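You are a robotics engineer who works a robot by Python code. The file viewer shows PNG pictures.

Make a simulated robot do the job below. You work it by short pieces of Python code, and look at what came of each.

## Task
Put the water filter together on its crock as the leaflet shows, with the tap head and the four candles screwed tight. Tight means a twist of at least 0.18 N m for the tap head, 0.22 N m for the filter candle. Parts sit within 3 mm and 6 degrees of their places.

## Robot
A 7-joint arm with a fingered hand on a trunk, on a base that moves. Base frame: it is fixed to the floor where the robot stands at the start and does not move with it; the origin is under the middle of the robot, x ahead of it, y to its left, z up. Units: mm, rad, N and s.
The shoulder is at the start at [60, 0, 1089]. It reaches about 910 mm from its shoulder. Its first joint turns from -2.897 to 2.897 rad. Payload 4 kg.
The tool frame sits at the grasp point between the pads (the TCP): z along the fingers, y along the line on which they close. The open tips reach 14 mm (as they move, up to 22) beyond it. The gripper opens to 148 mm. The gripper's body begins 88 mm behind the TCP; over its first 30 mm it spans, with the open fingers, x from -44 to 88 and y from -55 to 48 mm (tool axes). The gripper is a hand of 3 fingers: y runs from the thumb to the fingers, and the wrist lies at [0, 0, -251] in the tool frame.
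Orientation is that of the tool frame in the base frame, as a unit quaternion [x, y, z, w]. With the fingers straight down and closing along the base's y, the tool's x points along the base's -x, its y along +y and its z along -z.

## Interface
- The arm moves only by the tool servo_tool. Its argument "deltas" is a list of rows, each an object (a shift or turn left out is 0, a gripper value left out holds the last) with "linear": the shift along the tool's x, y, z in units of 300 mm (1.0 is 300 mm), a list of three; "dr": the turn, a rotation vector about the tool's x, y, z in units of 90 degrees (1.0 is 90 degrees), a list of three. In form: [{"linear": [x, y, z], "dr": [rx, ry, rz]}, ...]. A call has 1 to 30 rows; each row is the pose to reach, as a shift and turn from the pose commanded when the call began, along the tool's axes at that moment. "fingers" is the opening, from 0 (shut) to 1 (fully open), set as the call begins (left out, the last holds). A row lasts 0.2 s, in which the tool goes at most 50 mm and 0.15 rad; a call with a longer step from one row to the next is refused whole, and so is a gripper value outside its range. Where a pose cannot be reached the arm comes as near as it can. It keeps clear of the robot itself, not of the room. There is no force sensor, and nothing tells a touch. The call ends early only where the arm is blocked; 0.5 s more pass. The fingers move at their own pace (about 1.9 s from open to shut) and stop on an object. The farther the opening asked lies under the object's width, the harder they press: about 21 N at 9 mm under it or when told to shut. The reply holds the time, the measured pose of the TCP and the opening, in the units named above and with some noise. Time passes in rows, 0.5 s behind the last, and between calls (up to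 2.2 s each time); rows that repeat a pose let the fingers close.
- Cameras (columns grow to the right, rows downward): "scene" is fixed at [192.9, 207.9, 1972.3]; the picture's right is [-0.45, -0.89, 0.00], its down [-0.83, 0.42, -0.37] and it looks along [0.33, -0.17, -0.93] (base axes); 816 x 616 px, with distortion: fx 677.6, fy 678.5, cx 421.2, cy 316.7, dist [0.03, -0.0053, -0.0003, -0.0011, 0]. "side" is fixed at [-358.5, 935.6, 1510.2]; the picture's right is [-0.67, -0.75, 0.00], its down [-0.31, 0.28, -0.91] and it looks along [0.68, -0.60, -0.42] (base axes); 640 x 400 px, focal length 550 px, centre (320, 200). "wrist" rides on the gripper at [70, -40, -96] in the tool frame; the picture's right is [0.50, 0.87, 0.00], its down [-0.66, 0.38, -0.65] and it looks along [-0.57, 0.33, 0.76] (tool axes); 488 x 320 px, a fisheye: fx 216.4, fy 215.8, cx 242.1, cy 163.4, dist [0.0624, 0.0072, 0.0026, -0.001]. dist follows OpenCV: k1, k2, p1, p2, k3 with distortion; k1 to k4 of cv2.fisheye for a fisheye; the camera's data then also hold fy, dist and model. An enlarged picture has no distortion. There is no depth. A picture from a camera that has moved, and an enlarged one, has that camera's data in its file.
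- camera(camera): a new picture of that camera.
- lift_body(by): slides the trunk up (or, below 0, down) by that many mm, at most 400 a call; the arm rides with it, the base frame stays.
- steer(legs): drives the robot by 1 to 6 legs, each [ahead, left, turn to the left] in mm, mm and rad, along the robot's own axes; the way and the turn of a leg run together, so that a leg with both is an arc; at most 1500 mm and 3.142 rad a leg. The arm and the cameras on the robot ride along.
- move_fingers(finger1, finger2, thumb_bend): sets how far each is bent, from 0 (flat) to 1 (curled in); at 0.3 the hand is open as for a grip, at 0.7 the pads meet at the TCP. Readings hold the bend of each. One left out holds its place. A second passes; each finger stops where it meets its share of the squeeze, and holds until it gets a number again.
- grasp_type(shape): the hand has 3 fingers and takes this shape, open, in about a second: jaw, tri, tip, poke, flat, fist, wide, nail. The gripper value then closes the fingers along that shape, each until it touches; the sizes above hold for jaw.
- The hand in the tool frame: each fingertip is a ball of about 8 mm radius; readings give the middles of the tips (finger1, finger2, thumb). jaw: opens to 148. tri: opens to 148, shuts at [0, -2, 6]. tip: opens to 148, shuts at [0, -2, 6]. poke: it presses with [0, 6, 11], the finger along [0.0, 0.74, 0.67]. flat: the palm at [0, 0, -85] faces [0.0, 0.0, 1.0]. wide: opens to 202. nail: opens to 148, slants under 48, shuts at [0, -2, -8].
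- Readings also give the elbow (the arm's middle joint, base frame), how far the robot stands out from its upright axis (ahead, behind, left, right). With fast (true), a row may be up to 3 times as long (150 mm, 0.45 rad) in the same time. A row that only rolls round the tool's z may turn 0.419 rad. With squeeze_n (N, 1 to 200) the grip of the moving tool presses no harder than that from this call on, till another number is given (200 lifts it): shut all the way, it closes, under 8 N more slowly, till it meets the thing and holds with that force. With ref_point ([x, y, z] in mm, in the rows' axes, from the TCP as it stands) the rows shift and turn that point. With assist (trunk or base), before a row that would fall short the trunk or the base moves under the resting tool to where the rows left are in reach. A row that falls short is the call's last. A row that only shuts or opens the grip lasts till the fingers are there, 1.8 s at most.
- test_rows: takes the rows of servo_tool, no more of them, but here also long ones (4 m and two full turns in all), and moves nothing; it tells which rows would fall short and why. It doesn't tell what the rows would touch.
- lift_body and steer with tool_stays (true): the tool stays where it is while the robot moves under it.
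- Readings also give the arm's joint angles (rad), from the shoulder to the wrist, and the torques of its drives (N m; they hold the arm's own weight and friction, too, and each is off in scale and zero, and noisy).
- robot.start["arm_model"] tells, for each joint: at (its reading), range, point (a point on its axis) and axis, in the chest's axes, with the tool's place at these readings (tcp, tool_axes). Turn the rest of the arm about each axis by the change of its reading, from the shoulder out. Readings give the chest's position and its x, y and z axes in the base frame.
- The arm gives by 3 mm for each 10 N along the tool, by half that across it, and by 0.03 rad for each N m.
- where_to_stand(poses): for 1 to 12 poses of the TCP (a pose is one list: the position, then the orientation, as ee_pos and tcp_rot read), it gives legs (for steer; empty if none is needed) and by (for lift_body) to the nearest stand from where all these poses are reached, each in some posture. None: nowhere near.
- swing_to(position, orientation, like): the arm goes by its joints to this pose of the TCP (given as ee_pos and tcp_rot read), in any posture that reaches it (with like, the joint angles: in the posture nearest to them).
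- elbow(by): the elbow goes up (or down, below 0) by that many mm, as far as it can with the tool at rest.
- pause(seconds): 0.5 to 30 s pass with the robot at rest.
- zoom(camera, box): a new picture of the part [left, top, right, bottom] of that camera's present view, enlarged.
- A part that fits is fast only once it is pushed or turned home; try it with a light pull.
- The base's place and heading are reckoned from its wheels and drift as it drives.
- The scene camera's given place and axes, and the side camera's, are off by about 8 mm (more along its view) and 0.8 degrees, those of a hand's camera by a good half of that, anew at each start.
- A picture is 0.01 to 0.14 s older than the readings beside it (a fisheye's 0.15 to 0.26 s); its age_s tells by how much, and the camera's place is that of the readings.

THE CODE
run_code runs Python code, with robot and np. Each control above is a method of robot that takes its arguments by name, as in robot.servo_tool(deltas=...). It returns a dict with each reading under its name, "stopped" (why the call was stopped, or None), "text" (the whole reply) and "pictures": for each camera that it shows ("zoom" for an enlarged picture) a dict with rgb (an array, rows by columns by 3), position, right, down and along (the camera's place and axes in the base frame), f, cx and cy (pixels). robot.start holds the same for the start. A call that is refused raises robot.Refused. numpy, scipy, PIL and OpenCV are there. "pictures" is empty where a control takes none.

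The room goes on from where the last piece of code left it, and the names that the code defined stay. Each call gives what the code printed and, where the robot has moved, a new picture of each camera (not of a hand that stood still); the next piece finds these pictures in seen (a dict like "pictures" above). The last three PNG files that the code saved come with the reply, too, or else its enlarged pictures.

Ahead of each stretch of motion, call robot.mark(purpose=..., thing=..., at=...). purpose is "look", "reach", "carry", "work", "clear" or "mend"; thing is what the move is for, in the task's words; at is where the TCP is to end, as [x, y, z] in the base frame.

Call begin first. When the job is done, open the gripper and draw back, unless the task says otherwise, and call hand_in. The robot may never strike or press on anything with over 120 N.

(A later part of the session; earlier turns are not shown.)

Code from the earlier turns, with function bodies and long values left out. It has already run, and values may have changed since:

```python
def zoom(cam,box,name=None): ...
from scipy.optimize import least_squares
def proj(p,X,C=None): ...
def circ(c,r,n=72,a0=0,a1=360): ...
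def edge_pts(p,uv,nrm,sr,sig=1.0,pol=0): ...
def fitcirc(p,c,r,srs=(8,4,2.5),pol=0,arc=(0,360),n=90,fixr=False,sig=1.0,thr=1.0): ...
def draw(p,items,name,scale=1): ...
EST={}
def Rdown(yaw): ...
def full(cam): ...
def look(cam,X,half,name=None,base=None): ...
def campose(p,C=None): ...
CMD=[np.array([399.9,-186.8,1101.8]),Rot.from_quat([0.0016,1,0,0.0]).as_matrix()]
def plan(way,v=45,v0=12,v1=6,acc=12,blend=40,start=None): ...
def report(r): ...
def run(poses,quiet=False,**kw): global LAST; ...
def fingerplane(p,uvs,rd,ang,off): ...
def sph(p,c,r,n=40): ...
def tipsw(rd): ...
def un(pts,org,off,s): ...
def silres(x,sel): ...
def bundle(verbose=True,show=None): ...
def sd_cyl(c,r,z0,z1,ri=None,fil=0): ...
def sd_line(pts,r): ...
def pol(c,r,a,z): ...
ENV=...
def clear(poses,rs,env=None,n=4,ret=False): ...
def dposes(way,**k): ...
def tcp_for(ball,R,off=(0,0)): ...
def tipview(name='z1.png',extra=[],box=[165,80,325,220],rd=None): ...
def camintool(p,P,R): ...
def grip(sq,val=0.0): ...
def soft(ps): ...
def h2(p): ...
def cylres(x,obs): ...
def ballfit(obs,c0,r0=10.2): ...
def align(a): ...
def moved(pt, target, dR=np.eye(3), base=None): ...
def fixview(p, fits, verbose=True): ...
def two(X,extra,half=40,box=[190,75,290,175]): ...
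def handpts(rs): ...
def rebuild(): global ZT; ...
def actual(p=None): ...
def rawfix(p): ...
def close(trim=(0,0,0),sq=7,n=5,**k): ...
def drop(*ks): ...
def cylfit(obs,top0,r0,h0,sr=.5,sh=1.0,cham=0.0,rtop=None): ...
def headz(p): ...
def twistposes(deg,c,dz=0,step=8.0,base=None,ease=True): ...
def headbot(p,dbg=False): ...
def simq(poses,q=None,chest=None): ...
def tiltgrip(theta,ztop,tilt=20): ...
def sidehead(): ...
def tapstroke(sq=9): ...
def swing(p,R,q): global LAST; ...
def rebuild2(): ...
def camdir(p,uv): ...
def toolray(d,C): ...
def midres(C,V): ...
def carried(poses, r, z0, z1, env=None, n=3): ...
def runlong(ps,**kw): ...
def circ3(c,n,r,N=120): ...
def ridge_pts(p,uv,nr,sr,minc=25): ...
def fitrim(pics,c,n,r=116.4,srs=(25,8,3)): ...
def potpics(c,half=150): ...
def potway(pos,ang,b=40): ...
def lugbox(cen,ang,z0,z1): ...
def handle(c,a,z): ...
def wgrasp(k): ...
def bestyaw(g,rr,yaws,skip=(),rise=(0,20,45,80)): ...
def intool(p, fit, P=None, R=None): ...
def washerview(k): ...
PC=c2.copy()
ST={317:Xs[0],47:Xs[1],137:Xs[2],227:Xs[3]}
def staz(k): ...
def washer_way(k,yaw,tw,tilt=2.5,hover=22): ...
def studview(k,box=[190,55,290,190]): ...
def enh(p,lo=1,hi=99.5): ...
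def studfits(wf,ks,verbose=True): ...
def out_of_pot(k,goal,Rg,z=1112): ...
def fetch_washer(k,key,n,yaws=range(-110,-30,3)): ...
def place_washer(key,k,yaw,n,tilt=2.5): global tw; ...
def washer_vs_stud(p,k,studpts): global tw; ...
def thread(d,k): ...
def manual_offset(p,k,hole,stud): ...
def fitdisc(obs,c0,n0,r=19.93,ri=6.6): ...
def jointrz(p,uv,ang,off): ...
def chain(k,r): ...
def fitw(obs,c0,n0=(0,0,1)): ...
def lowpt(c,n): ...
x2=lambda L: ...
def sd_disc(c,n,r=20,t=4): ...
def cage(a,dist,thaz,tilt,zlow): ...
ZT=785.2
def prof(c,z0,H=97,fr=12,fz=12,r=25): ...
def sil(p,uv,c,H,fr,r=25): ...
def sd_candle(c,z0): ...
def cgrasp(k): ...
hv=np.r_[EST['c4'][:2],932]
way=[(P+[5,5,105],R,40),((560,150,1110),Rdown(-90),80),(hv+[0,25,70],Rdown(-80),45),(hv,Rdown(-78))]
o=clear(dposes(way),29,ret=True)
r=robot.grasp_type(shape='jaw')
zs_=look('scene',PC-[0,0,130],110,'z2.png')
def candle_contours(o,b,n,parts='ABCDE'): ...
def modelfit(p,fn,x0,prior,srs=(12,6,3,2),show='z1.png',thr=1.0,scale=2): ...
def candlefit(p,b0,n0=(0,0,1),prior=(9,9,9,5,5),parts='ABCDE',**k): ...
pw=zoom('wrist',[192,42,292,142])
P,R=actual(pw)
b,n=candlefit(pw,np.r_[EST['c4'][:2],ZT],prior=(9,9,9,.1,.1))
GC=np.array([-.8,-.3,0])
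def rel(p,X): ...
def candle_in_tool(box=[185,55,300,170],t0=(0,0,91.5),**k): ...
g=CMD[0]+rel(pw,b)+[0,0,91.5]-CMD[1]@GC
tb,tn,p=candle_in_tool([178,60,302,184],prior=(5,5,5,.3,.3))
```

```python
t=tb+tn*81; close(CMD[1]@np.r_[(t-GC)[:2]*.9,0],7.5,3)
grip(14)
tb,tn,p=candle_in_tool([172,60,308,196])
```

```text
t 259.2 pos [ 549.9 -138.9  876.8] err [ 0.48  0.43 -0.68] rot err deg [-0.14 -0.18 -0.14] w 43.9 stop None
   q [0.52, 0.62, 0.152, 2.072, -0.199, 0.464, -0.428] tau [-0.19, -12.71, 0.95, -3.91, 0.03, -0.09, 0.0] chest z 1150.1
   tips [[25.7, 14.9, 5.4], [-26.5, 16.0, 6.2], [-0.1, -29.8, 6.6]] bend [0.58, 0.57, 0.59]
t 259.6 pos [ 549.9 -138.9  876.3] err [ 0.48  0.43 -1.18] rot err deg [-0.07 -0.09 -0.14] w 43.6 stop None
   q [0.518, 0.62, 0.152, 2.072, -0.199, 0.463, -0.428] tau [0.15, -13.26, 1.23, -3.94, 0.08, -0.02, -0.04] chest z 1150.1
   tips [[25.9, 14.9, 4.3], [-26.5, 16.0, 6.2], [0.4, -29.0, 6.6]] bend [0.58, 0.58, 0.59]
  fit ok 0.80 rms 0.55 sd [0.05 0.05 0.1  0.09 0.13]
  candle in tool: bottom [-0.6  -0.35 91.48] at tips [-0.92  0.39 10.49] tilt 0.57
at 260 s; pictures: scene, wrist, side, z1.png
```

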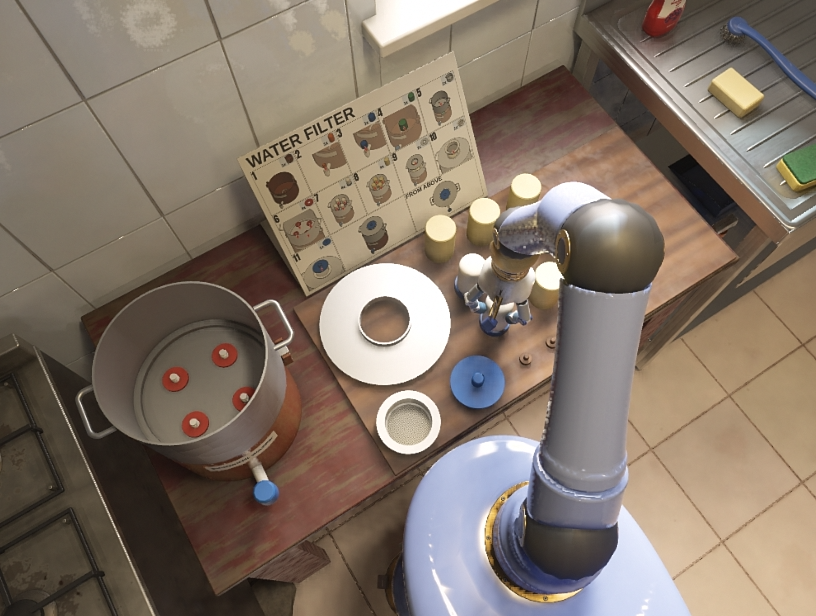

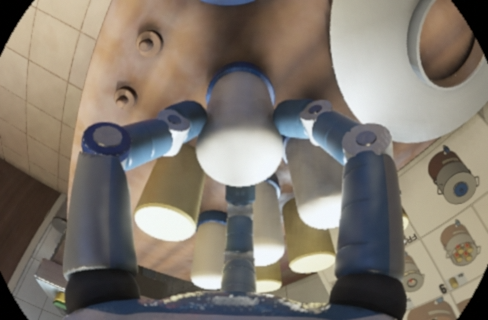

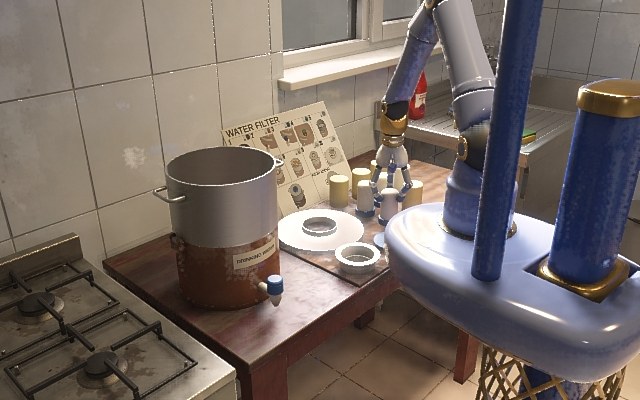

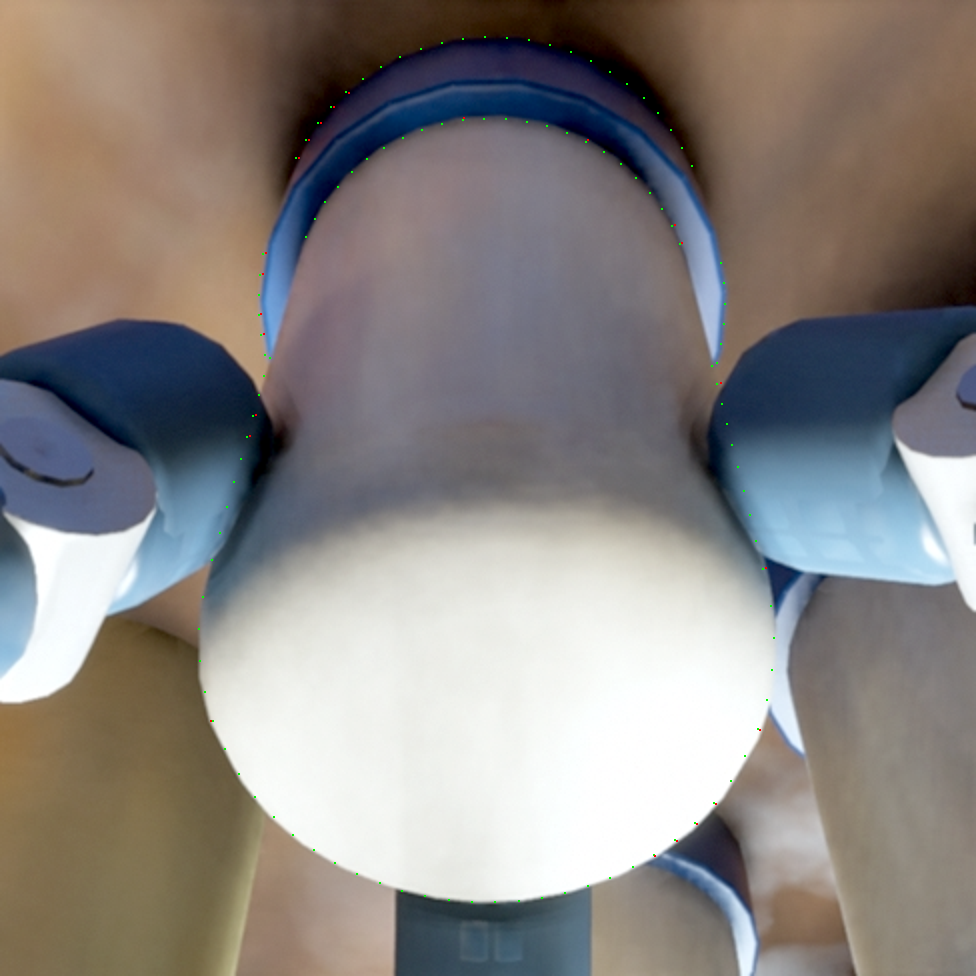

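```python
def yawof(R): return np.degrees(np.arctan2(-R[0,1],R[1,1]))
def held_clear(poses,pts,skip=(),n=3):
    X=np.array([p+pts@R.T for p,R in poses]); out=[]
    for k,f in ENV.items():
        if k in skip: continue
        d=f(X); i,j=np.unravel_index(np.argmin(d),d.shape); out.append((round(float(d[i,j]),1),k,int(i)))
    return sorted(out)[:n]
def cylpts(tb,r,hs): return np.vstack([circ(np.r_[tb[:2],tb[2]-h],r,24) for h in hs])
def to_pot(goal,Rg,y1,over,lift=130,mid=None):
    P,R=CMD[0].copy(),CMD[1].copy(); y0=yawof(R); Y=lambda f:Rdown(y0+f*(y1-y0))
    inn=np.r_[goal[:2]*.55+np.array(PC[:2])*.45,over] if mid is None else np.r_[mid,over]
    return [(P+[0,0,lift],R,55),((550,150,over+6),Y(.55),110),(inn+[0,0,3],Y(.93),45),(goal+[0,0,28],Rg,22),(goal,Rg)]
drop('c4')
Rg=Rdown(77); goal=ST[47]+[0,0,48]-Rg@tb
way=to_pot(goal,Rg,77,1188,lift=110,mid=(600,345))
D=dposes(way); clear(D,30.5); print(held_clear(D[3:],cylpts(tb,29,(0,18)),skip=('tray',)))
ps=soft(plan(way,v=46,v0=5,v1=3,acc=10)); print(len(ps)); Q=simq(ps); print(Q[-1])
```

```text
[(20.1, 'pot2', 'f1d', 60), (34.2, 'c1', 'f1d', 0), (38.3, 'ha', 'f1d', 60), (40.8, 'c2', 'f1d', 0)]
[(26.3, 'pot2', 42), (31.4, 'c1', 2), (46.1, 'ha', 56)]
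29
q min [-0.4   0.09  0.16  0.81 -0.6   0.48 -1.99] 
q max [ 0.57  0.95  0.82  2.07 -0.05  1.58 -0.44  0.  ] 
max step [0.08 0.11 0.05 0.12 0.06 0.1  0.1 ]
[-0.38  0.95  0.77  0.86 -0.6   1.51 -1.97  0.  ]
at 260 s; pictures: none, as the robot has not moved
```

```python
robot.mark(purpose='carry',thing='filter candle 1',at=(ST[47]+[0,0,86]).round().tolist())
run(ps)
tb,tn,p=candle_in_tool([172,60,308,196],t0=tb)
pA=zoom('wrist',[205,35,280,110]); draw(enh(pA),[circ(np.r_[ST[47][:2],932],19.9,60)],'z2.png',2)
```

```text
t 265.5 pos [ 646.2  396.6 1084.3] err [-0.3  -0.72 -0.48] rot err deg [-0.09 -0.07  0.09] w 43.0 stop None
   q [-0.38, 0.949, 0.791, 0.867, -0.62, 1.511, -1.967] tau [0.24, -18.13, 3.41, -5.63, -0.04, -0.02, 0.0] chest z 1150.2
   tips [[25.8, 15.0, 5.6], [-26.5, 16.0, 6.2], [-0.6, -28.1, 6.1]] bend [0.59, 0.58, 0.59]
  fit ok 0.85 rms 0.54 sd [0.05 0.04 0.09 0.08 0.13]
  candle in tool: bottom [-0.07  0.92 91.14] at tips [-0.95  0.86 10.14] tilt 0.63
at 266 s; pictures: scene, wrist, side, z1.png, z2.png
```

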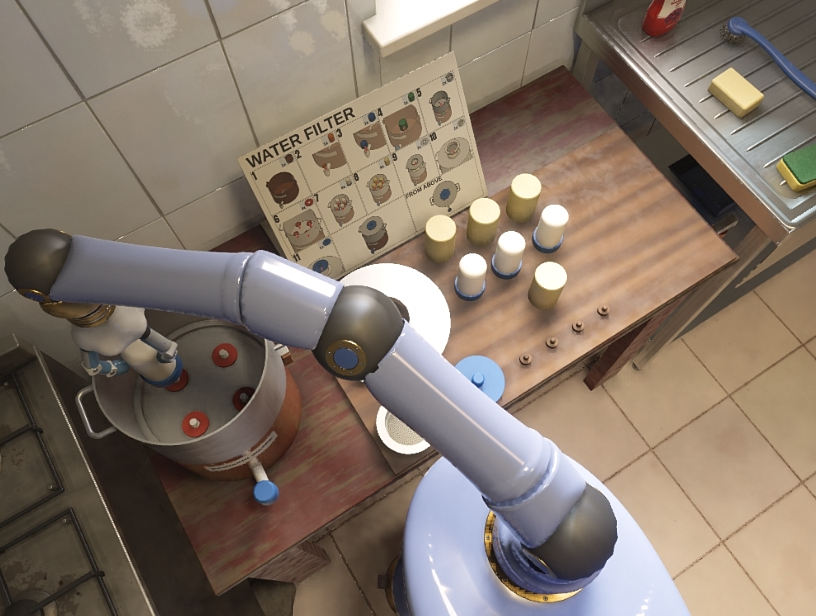

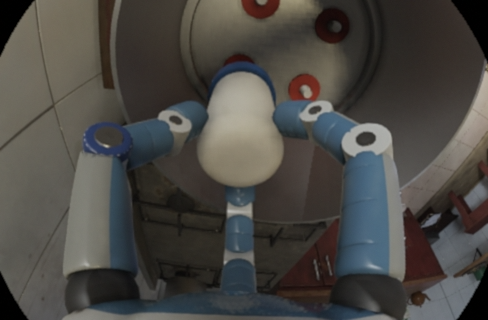

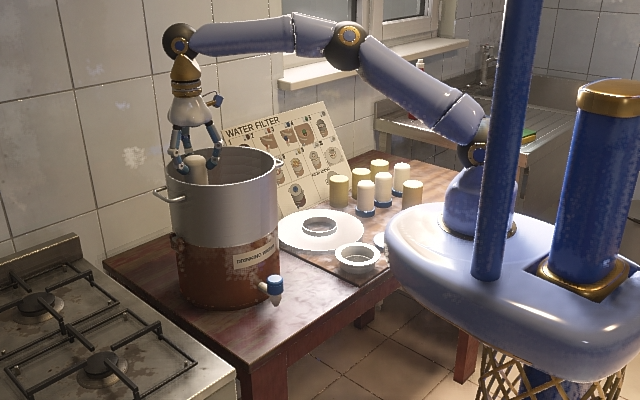

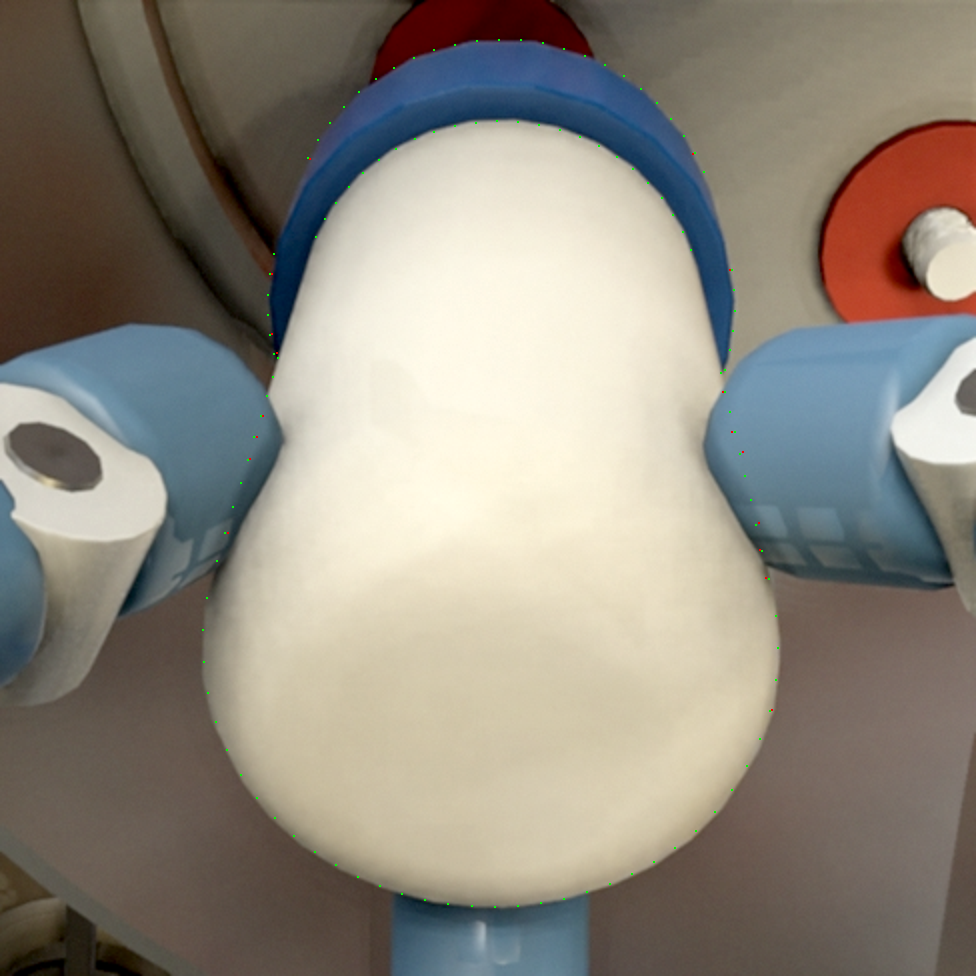

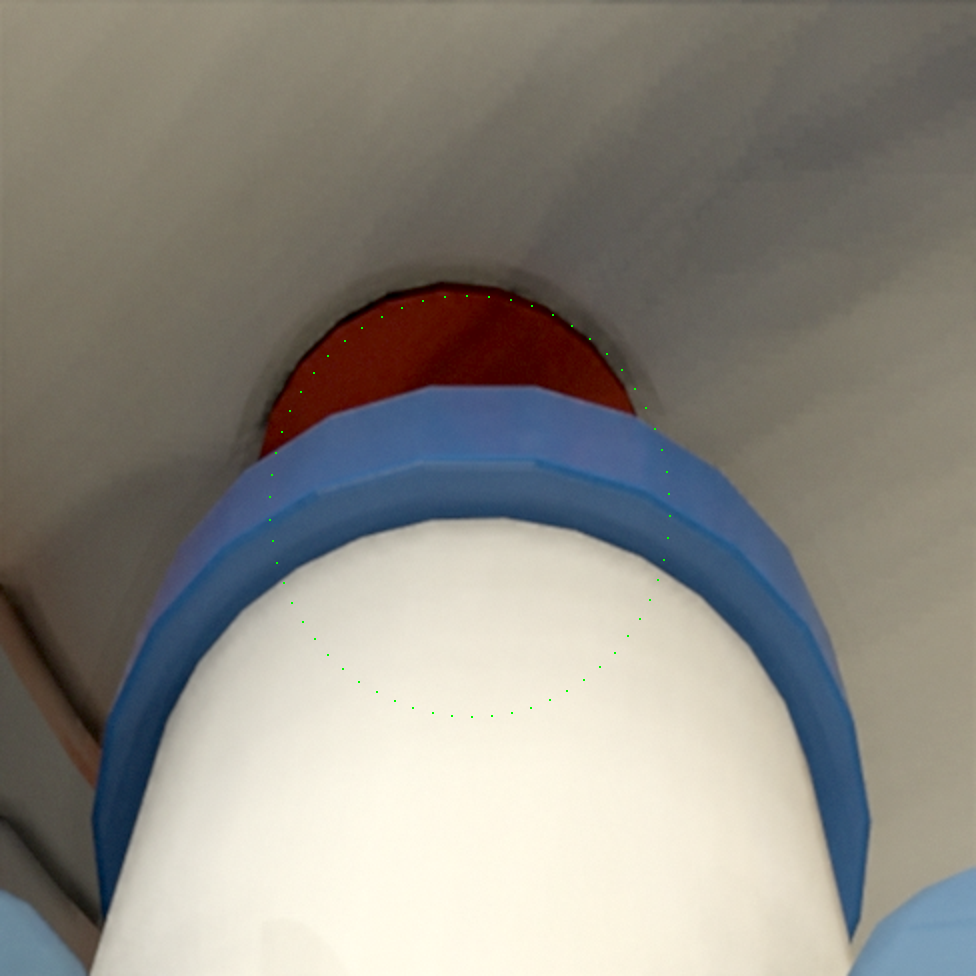

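```python
WA={}
for k in (47,137,227,317):
    f=fitcirc(zs_,np.r_[ST[k][:2],932.3],19.9,srs=(5,3,2),thr=1.0); g=fitcirc(zs_,ST[k],5.1,srs=(4,3,2),thr=1.0,n=40)
    WA[k]=f['c']; print(k,'washer-stud',(f['c']-ST[k])[:2].round(2),round(f['r'],2),round(f['frac'],2),'stud',(g['c']-ST[k])[:2].round(2),round(g['r'],2),round(g['frac'],2))
def washer_seen(k,half=30,span=50,z=928.4,p=None,show=None):
    b=full('wrist'); p=p or look('wrist',WA[k],half,base=b); o,_=campose(p); az=np.degrees(np.arctan2(o[1]-WA[k][1],o[0]-WA[k][0]))
    f=fitcirc(p,np.r_[WA[k][:2],z],19.9,srs=(22,10,4),arc=(az-span,az+span),fixr=True,thr=1.5,pol=1,n=50)
    if show: draw(enh(p),[f],show,1)
    print('  washer',k,'seen off by',(f['c']-WA[k])[:2].round(2),'frac',round(f['frac'],2)); return f['c']-np.r_[WA[k][:2],z]
e47=washer_seen(47,show='z1.png')
e317=washer_seen(317,span=80,show='z2.png'); e227=washer_seen(227,span=80,show='z3.png')
P,R=actual(p); print('candle bottom - stud',P+R@tb-ST[47],'axis',R@tn,'TCP-CMD',P-CMD[0])
```

```text
47 washer-stud [-0.07  0.36] 20.51 0.9 stud [0.28 0.05] 4.96 0.92
137 washer-stud [-0.06  0.22] 20.41 0.91 stud [0.32 0.11] 5.01 0.88
227 washer-stud [-0.79  0.18] 20.01 0.78 stud [0.26 0.12] 4.97 1.0
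317 washer-stud [-0.59  0.  ] 20.46 0.92 stud [ 0.21 -0.  ] 4.97 0.98
  washer 47 seen off by [ 1.71 -0.23] frac 1.0
  washer 317 seen off by [2.5  1.14] frac 0.74
  washer 227 seen off by [2.3  0.55] frac 0.62
candle bottom - stud [-2.15  1.25 48.08] axis [0.   0.01 1.  ] TCP-CMD [-0.96  1.53 -0.26]
at 266 s; pictures: z1.png, z2.png, z3.png
```

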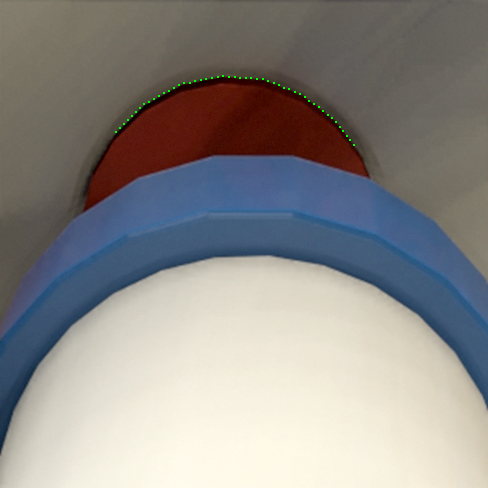

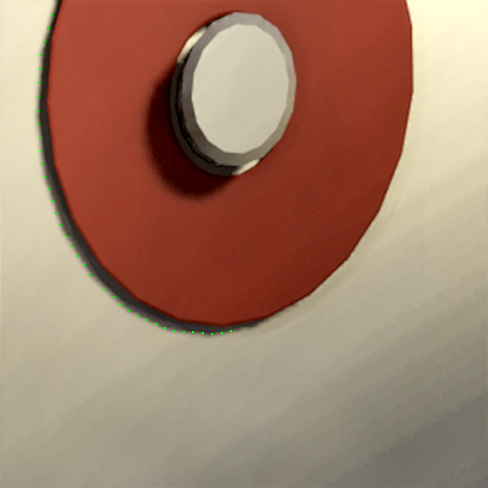

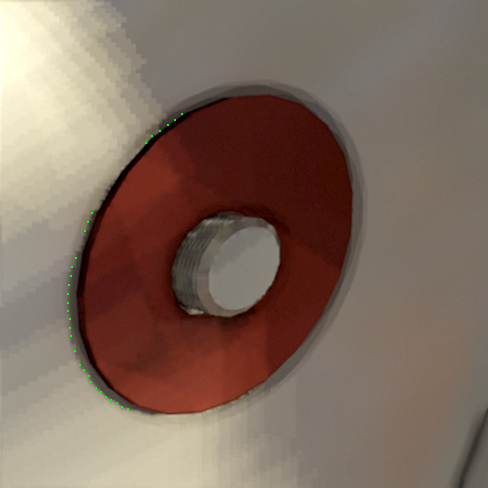

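```python
def chan(p,kind):
    a=p['rgb'].astype(np.float32); s=a.sum(2)+25
    v={'red':(a[...,0]-(a[...,1]+a[...,2])/2)/s*380,'blue':(a[...,2]-a[...,0])/s*400+80,'yellow':(a[...,0]+a[...,1]-2*a[...,2])/s*380}[kind]
    campose(p); q=dict(p); q['rgb']=np.repeat(np.clip(v,0,255).astype(np.uint8)[...,None],3,2); return q
for k in ST:
    g=fitcirc(zs_,ST[k],5.0,srs=(4,3,2),thr=1.0,n=40); ST[k]=g['c']
    o,_=campose(zs_); az=np.degrees(np.arctan2(o[1]-ST[k][1],o[0]-ST[k][0]))
    f=fitcirc(chan(zs_,'red'),np.r_[ST[k][:2],932.2],19.9,srs=(5,3,2),arc=(az+80,az+280),fixr=True); WA[k]=f['c']; print(k,ST[k],(WA[k]-ST[k])[:2].round(2),round(f['frac'],2))
def washer_seen(k,half=30,span=50,show=None):
    b=full('wrist'); p=look('wrist',WA[k],half,base=b); o,_=campose(p); az=np.degrees(np.arctan2(o[1]-WA[k][1],o[0]-WA[k][0]))
    f=fitcirc(chan(p,'red'),np.r_[WA[k][:2],930.0],19.9,srs=(25,10,4),arc=(az-span,az+span),fixr=True,thr=1.5,pol=-1,n=50)
    if show: draw(enh(p),[f],show,1)
    e=(f['c']-WA[k])[:2]; print('  washer',k,'seen off by',e.round(2),'frac',round(f['frac'],2)); return e
def stud_seen(k,e0=(0,0),show=None):
    b=full('wrist'); uv=proj(b,ST[k])
    if not(12<uv[0]<476 and 8<uv[1]<310): print('  stud',k,'out of view'); return None
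    p=look('wrist',ST[k],16,base=b); f=fitcirc(p,ST[k]+np.r_[e0,0],5.0,srs=(14,8,4),thr=1.5,n=40,fixr=True)
    if show: draw(enh(p),[f],show,1)
    e=(f['c']-ST[k])[:2]; print('  stud',k,'seen off by',e.round(2),'frac',round(f['frac'],2)); return e
e47=washer_seen(47,show='z1.png'); e1=stud_seen(137,e47,show='z2.png'); e2=stud_seen(227,e47,show='z3.png'); e3=stud_seen(317,e47)
```

```text
317 [650.52 315.87 945.3 ] [-0.02  0.24] 1.0
47 [647.25 397.88 945.3 ] [0.45 0.7 ] 1.0
137 [565.37 394.58 945.3 ] [0.26 0.47] 1.0
227 [568.6  312.65 945.3 ] [-0.93  0.05] 0.96
  washer 47 seen off by [ 0.57 -0.64] frac 0.58
  stud 137 seen off by [ 1.33 -0.83] frac 0.82
  stud 227 seen off by [ 1.38 -0.22] frac 0.82
  stud 317 out of view
at 266 s; pictures: z1.png, z2.png, z3.png
```

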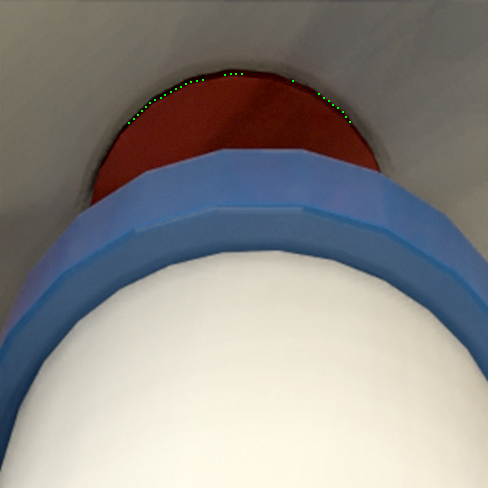

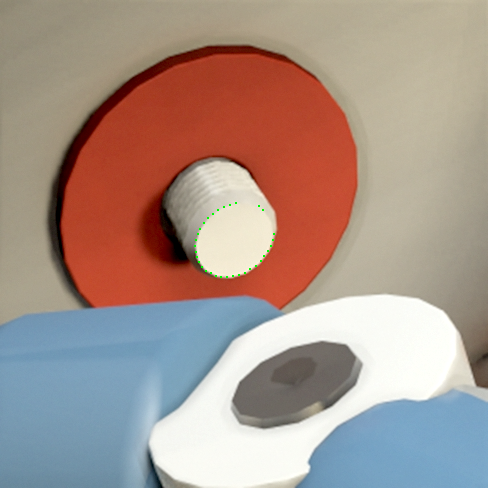

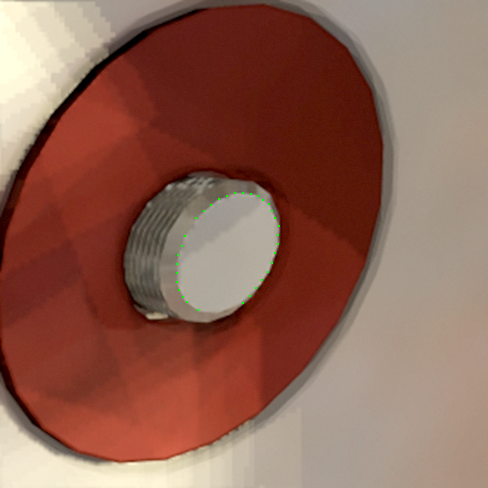

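```python
P,R=actual(p); e=np.array([1.1,-.7]); d=ST[47]+np.r_[e,4]-(P+R@tb); print(d)
g=CMD[0]+d; dR=align(R@tn); bb=CMD[0]+CMD[1]@tb; g,Rg=moved(bb,bb+d,dR)
run(soft(plan([(g*.6+CMD[0]*.4+np.r_[d[:2]*.4,0],Rg,8),(g,Rg)],v=13,v0=5,v1=1.5,acc=5)))
tb,tn,p=candle_in_tool([172,60,308,196],t0=tb)
e1=stud_seen(137,e,show='z2.png'); e2=stud_seen(227,e,show='z3.png'); e3=stud_seen(317,e)
P,R=actual(p); print('candle bottom - stud',P+R@tb-ST[47],'axis',(R@tn).round(3),'TCP-CMD',P-CMD[0])
```

```text
[  3.53  -1.9  -44.08]
t 267.1 pos [ 650.1  394.8 1040. ] err [ 0.2   0.38 -0.69] rot err deg [-0.13  0.18  0.18] w 43.0 stop None
   q [-0.347, 0.977, 0.778, 0.96, -0.625, 1.398, -1.951] tau [-0.22, -18.82, 3.8, -5.67, -0.06, -0.03, 0.02] chest z 1150.2
   tips [[25.8, 15.0, 5.6], [-26.5, 16.0, 6.2], [-0.6, -28.1, 6.1]] bend [0.59, 0.58, 0.59]
  fit ok 0.83 rms 0.57 sd [0.05 0.05 0.09 0.08 0.13]
  candle in tool: bottom [-0.03  0.94 91.18] at tips [-0.82  0.91 10.19] tilt 0.56
  stud 137 seen off by [ 2.25 -2.61] frac 0.5
  stud 227 seen off by [ 0.66 -0.13] frac 0.52
  stud 317 out of view
candle bottom - stud [ 0.66 -1.89  5.09] axis [ 0. -0.  1.] TCP-CMD [-0.99  0.35  0.87]
at 267 s; pictures: scene, wrist, side, z1.png, z2.png, z3.png
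```

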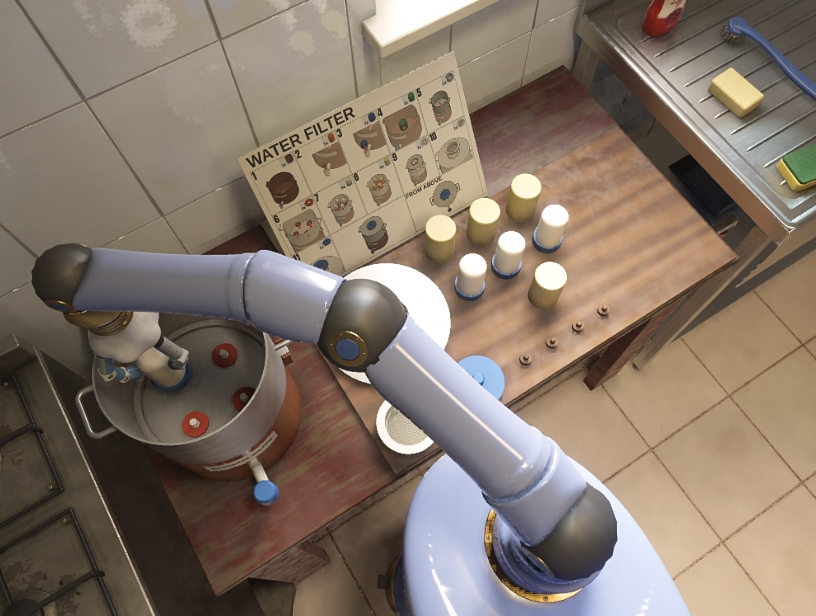

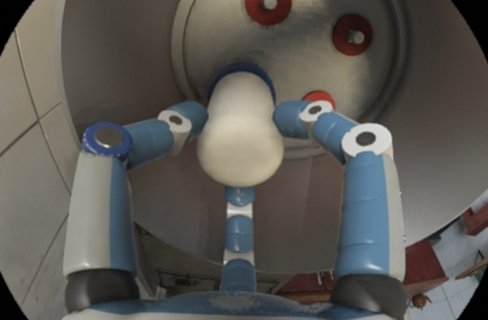

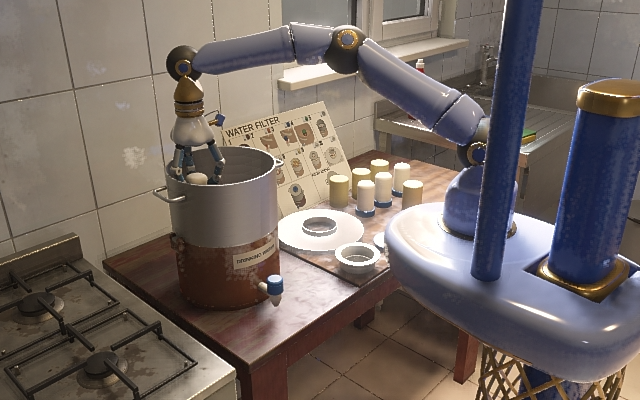

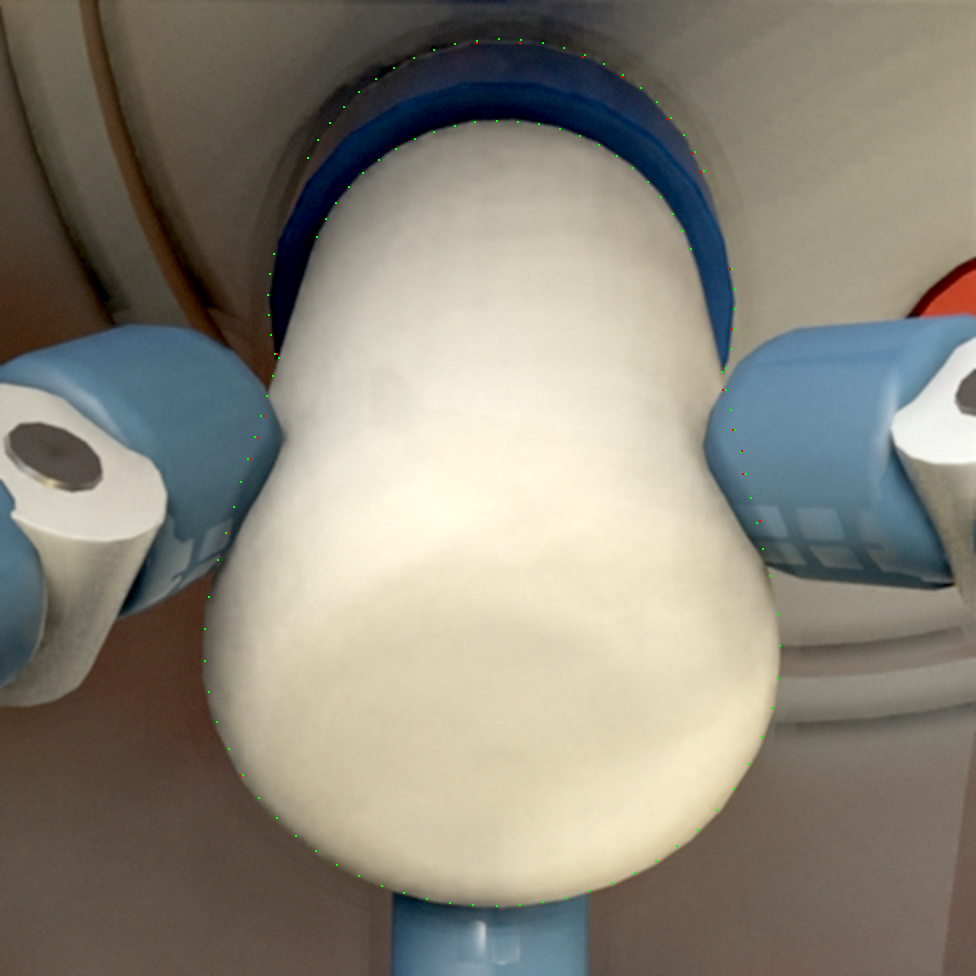

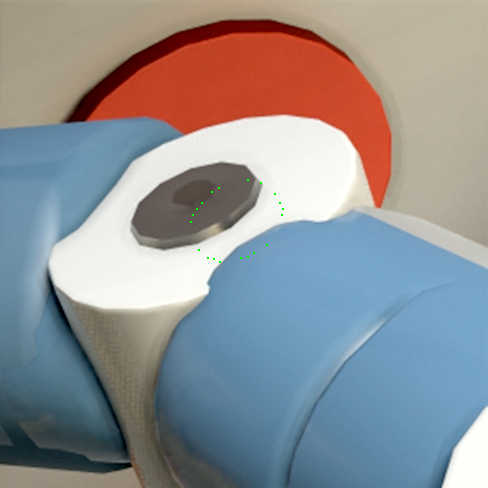

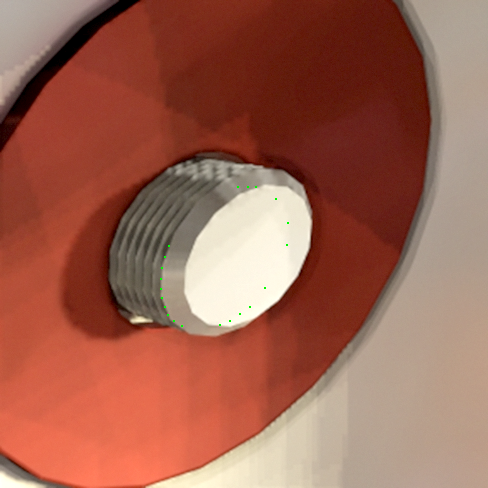

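```python
def stud_seen(k,e0=(0,0),show=None):
    b=full('wrist'); uv=proj(b,ST[k])
    if not(8<uv[0]<480 and 6<uv[1]<310): print('  stud',k,'out of view'); return None
    p=look('wrist',ST[k],16,base=b); best=None
    for dx in (-1.6,0,1.6):
        for dy in (-1.6,0,1.6):
            try: f=fitcirc(p,ST[k]+[e0[0]+dx,e0[1]+dy,0],5.0,srs=(10,6,3),thr=1.5,n=40,fixr=True)
            except Exception: continue
            if best is None or f['frac']>best['frac']: best=f
    if show: draw(enh(p),[best],show,1)
    e=(best['c']-ST[k])[:2]; print('  stud',k,'seen off by',e.round(2),'frac',round(best['frac'],2)); return e
def washer_far(k,show=None):
    b=full('wrist'); p=look('wrist',WA[k],30,base=b); o,_=campose(p); az=np.degrees(np.arctan2(o[1]-WA[k][1],o[0]-WA[k][0]))
    f=fitcirc(chan(p,'red'),np.r_[WA[k][:2],932.2],19.9,srs=(25,10,4),arc=(az+85,az+275),fixr=True,thr=1.5,pol=-1,n=50)
    if show: draw(enh(p),[f],show,1)
    e=(f['c']-WA[k])[:2]; print('  washer',k,'seen off by',e.round(2),'frac',round(f['frac'],2)); return e
e2=stud_seen(227,e,show='z1.png'); washer_far(227,'z2.png'); washer_far(317,'z3.png')
sc_=look('scene',ST[47]+[0,0,20],50); b,n=candlefit(sc_,P+R@tb,R@tn,prior=(5,5,.3,.2,.2),parts='ABC',show='z3.png',scale=1); print('scene: bottom - stud',b-ST[47])
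```

```text
stud 227 seen off by [-1.16 -0.86] frac 0.98
  washer 227 seen off by [-1.05 -0.97] frac 1.0
  washer 317 seen off by [-0.56 -0.8 ] frac 0.62
  fit ok 0.83 rms 0.45 sd [0.06 0.05 0.12 0.09 0.22]
scene: bottom - stud [-0.18 -1.22  5.07]
at 267 s; pictures: z1.png, z2.png, z3.png
```

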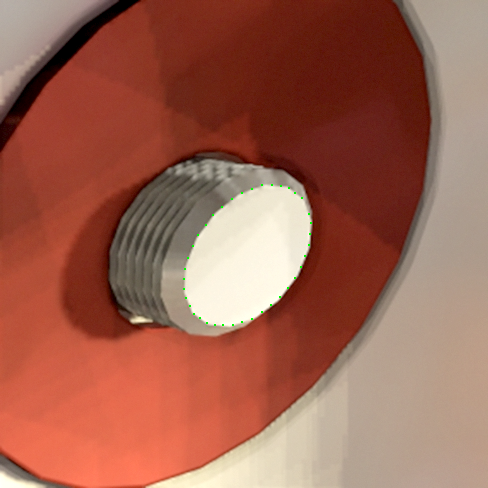

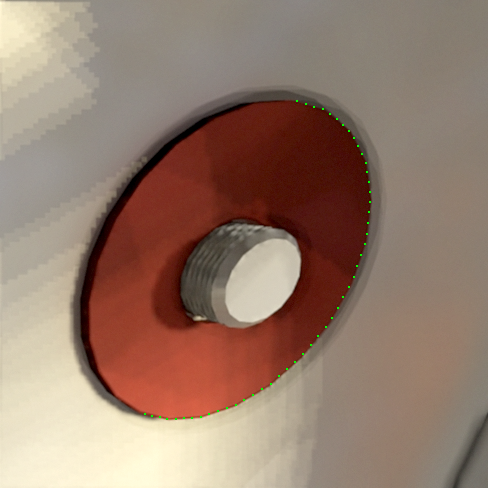

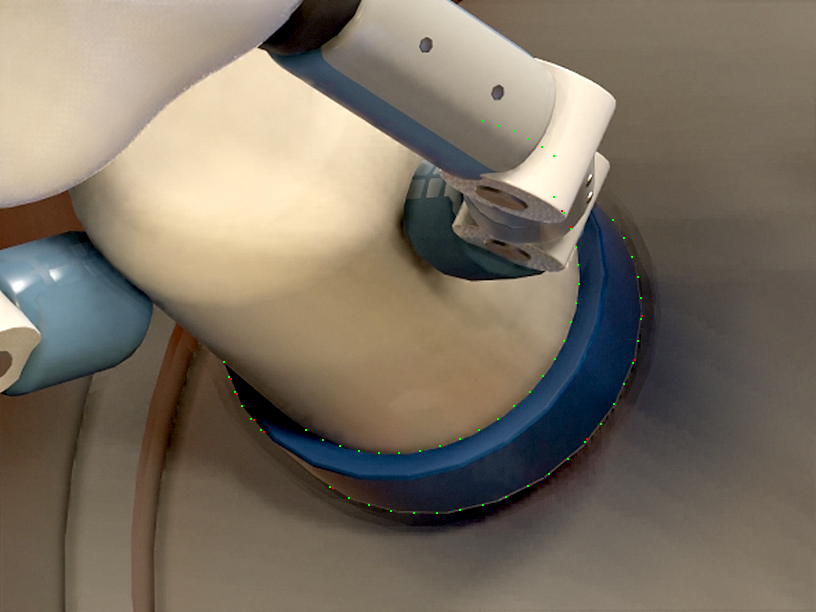

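```python
P0,R0=CMD[0].copy(),CMD[1].copy(); l=np.array([-.6,1.05,0])
run([(P0+l*.8+[0,0,-1],R0)]+[(P0+l+[0,0,z],R0) for z in (-2.5,-4,-5.5,-7,-7.8,-8)])
def scene_base(k,zb,show='z2.png',pz=.3):
    sc_=look('scene',ST[k]+[0,0,20],50); b,n=candlefit(sc_,np.r_[ST[k][:2],zb],(0,0,1),prior=(5,5,pz,.2,.2),parts='ABC',show=show,scale=1); print('  scene: bottom - stud',(b-ST[k]).round(2)); return b
tb,tn,p=candle_in_tool([172,60,308,196],t0=tb); P,R=actual(p); print('candle bottom - stud',P+R@tb-ST[47],'axis',(R@tn).round(3),'TCP-CMD',P-CMD[0])
b=scene_base(47,CMD[0][2]-tb[2])
```

```text
t 268.8 pos [ 648.9  395.2 1032. ] err [-0.4  -0.27 -0.69] rot err deg [0.04 0.17 0.18] w 43.0 stop None
   q [-0.344, 0.984, 0.775, 0.981, -0.627, 1.375, -1.946] tau [-0.02, -18.51, 3.63, -5.77, -0.12, 0.04, -0.03] chest z 1150.2
   tips [[25.8, 15.0, 5.6], [-26.5, 16.0, 6.2], [-0.6, -28.1, 6.1]] bend [0.59, 0.58, 0.59]
  fit ok 0.84 rms 0.58 sd [0.05 0.05 0.09 0.09 0.13]
  candle in tool: bottom [-0.36  1.11 91.23] at tips [-0.85  0.95 10.23] tilt 0.37
candle bottom - stud [ 0.92  1.24 -5.47] axis [ 0.01 -0.    1.  ] TCP-CMD [ 0.16  2.14 -1.64]
  fit ok 0.80 rms 0.47 sd [0.08 0.04 0.14 0.24 0.11]
  scene: bottom - stud [-1.03 -0.93 -3.89]
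at 269 s; pictures: scene, wrist, side, z1.png, z2.png
```

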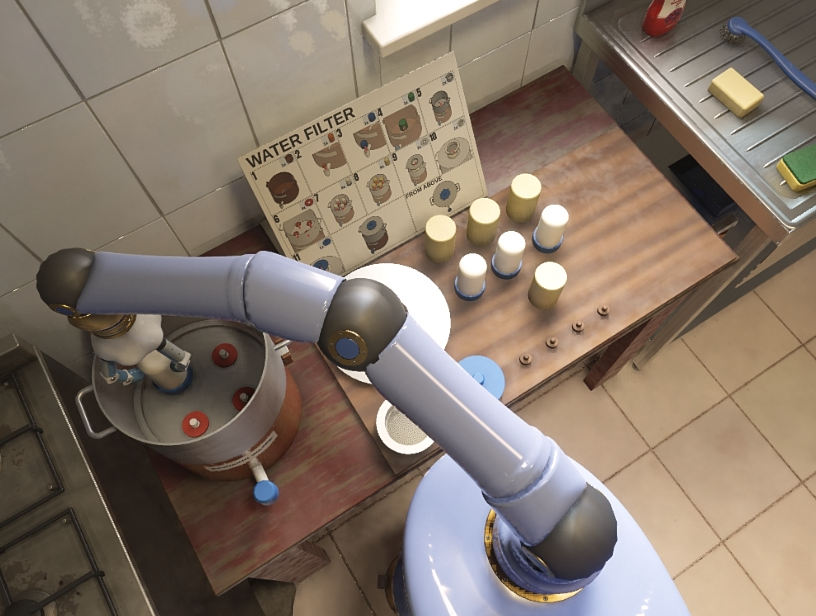

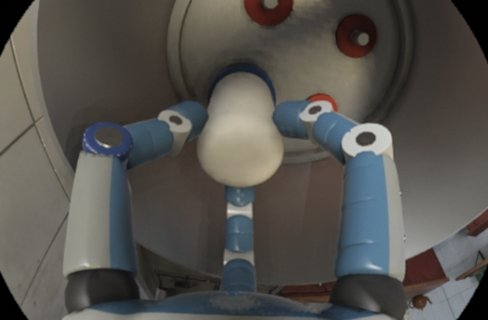

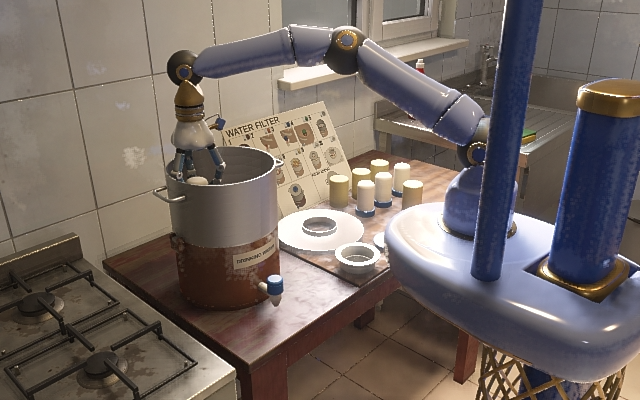

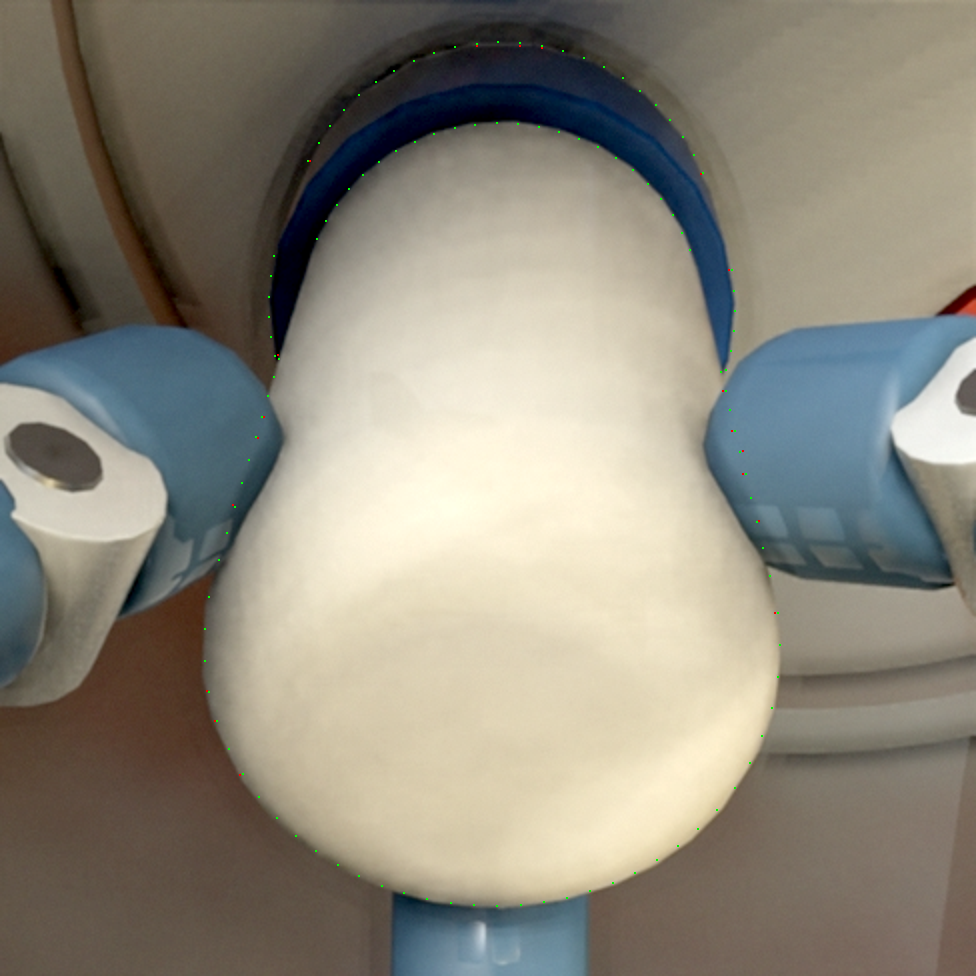

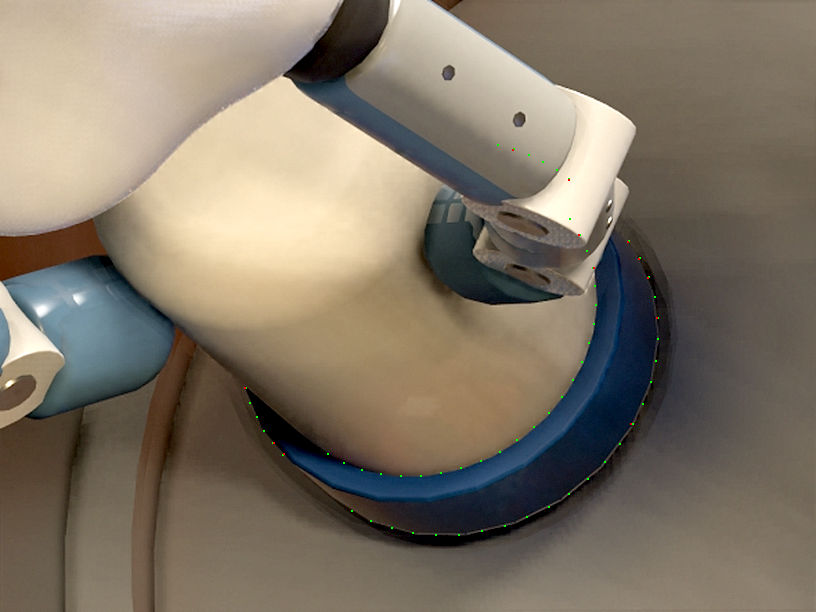

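```python
robot.mark(purpose='work',thing='filter candle 1',at=(CMD[0]-[0,0,4]).round().tolist())
cen=CMD[0]+CMD[1]@(tb+tn*40)
ps=twistposes(9,cen,dz=-4,step=3); clear(ps,30.5); run(ps)
tb,tn,p=candle_in_tool([172,60,308,196],t0=tb); P,R=actual(p); print('candle bottom - stud',P+R@tb-ST[47],'axis',(R@tn).round(3),'TCP-CMD',P-CMD[0])
b=scene_base(47,CMD[0][2]-tb[2])
```

```text
[(-0.4, 'pot2', 'f2p', 3), (18.0, 'ha', 'f1m', 0), (67.5, 'st47', 'f1d', 3), (72.8, 'step', 'f2d', 3)]
t 270.0 pos [ 650.7  394.3 1029.9] err [ 1.19 -1.32  1.21] rot err deg [-0.15 -0.04 -0.13] w 42.8 stop None
   q [-0.337, 0.993, 0.796, 0.979, -0.648, 1.379, -2.089] tau [-0.12, -15.69, 3.3, -3.41, 0.03, -0.14, -0.21] chest z 1150.3
   tips [[22.8, 16.8, 5.5], [-27.8, 15.0, 6.3], [-0.6, -28.1, 6.1]] bend [0.59, 0.57, 0.59]
  fit ok 0.82 rms 0.57 sd [0.05 0.05 0.1  0.1  0.16]
  candle in tool: bottom [-0.46  1.04 91.5 ] at tips [-2.1   2.18 10.52] tilt 1.41
candle bottom - stud [ 1.27 -0.08 -7.16] axis [-0.01  0.01  1.  ] TCP-CMD [0.17 0.69 0.93]
  fit ok 0.90 rms 0.49 sd [0.06 0.03 0.12 0.08 0.08]
  scene: bottom - stud [ 0.7  -0.53 -8.12]
at 270 s; pictures: scene, wrist, side, z1.png, z2.png
```

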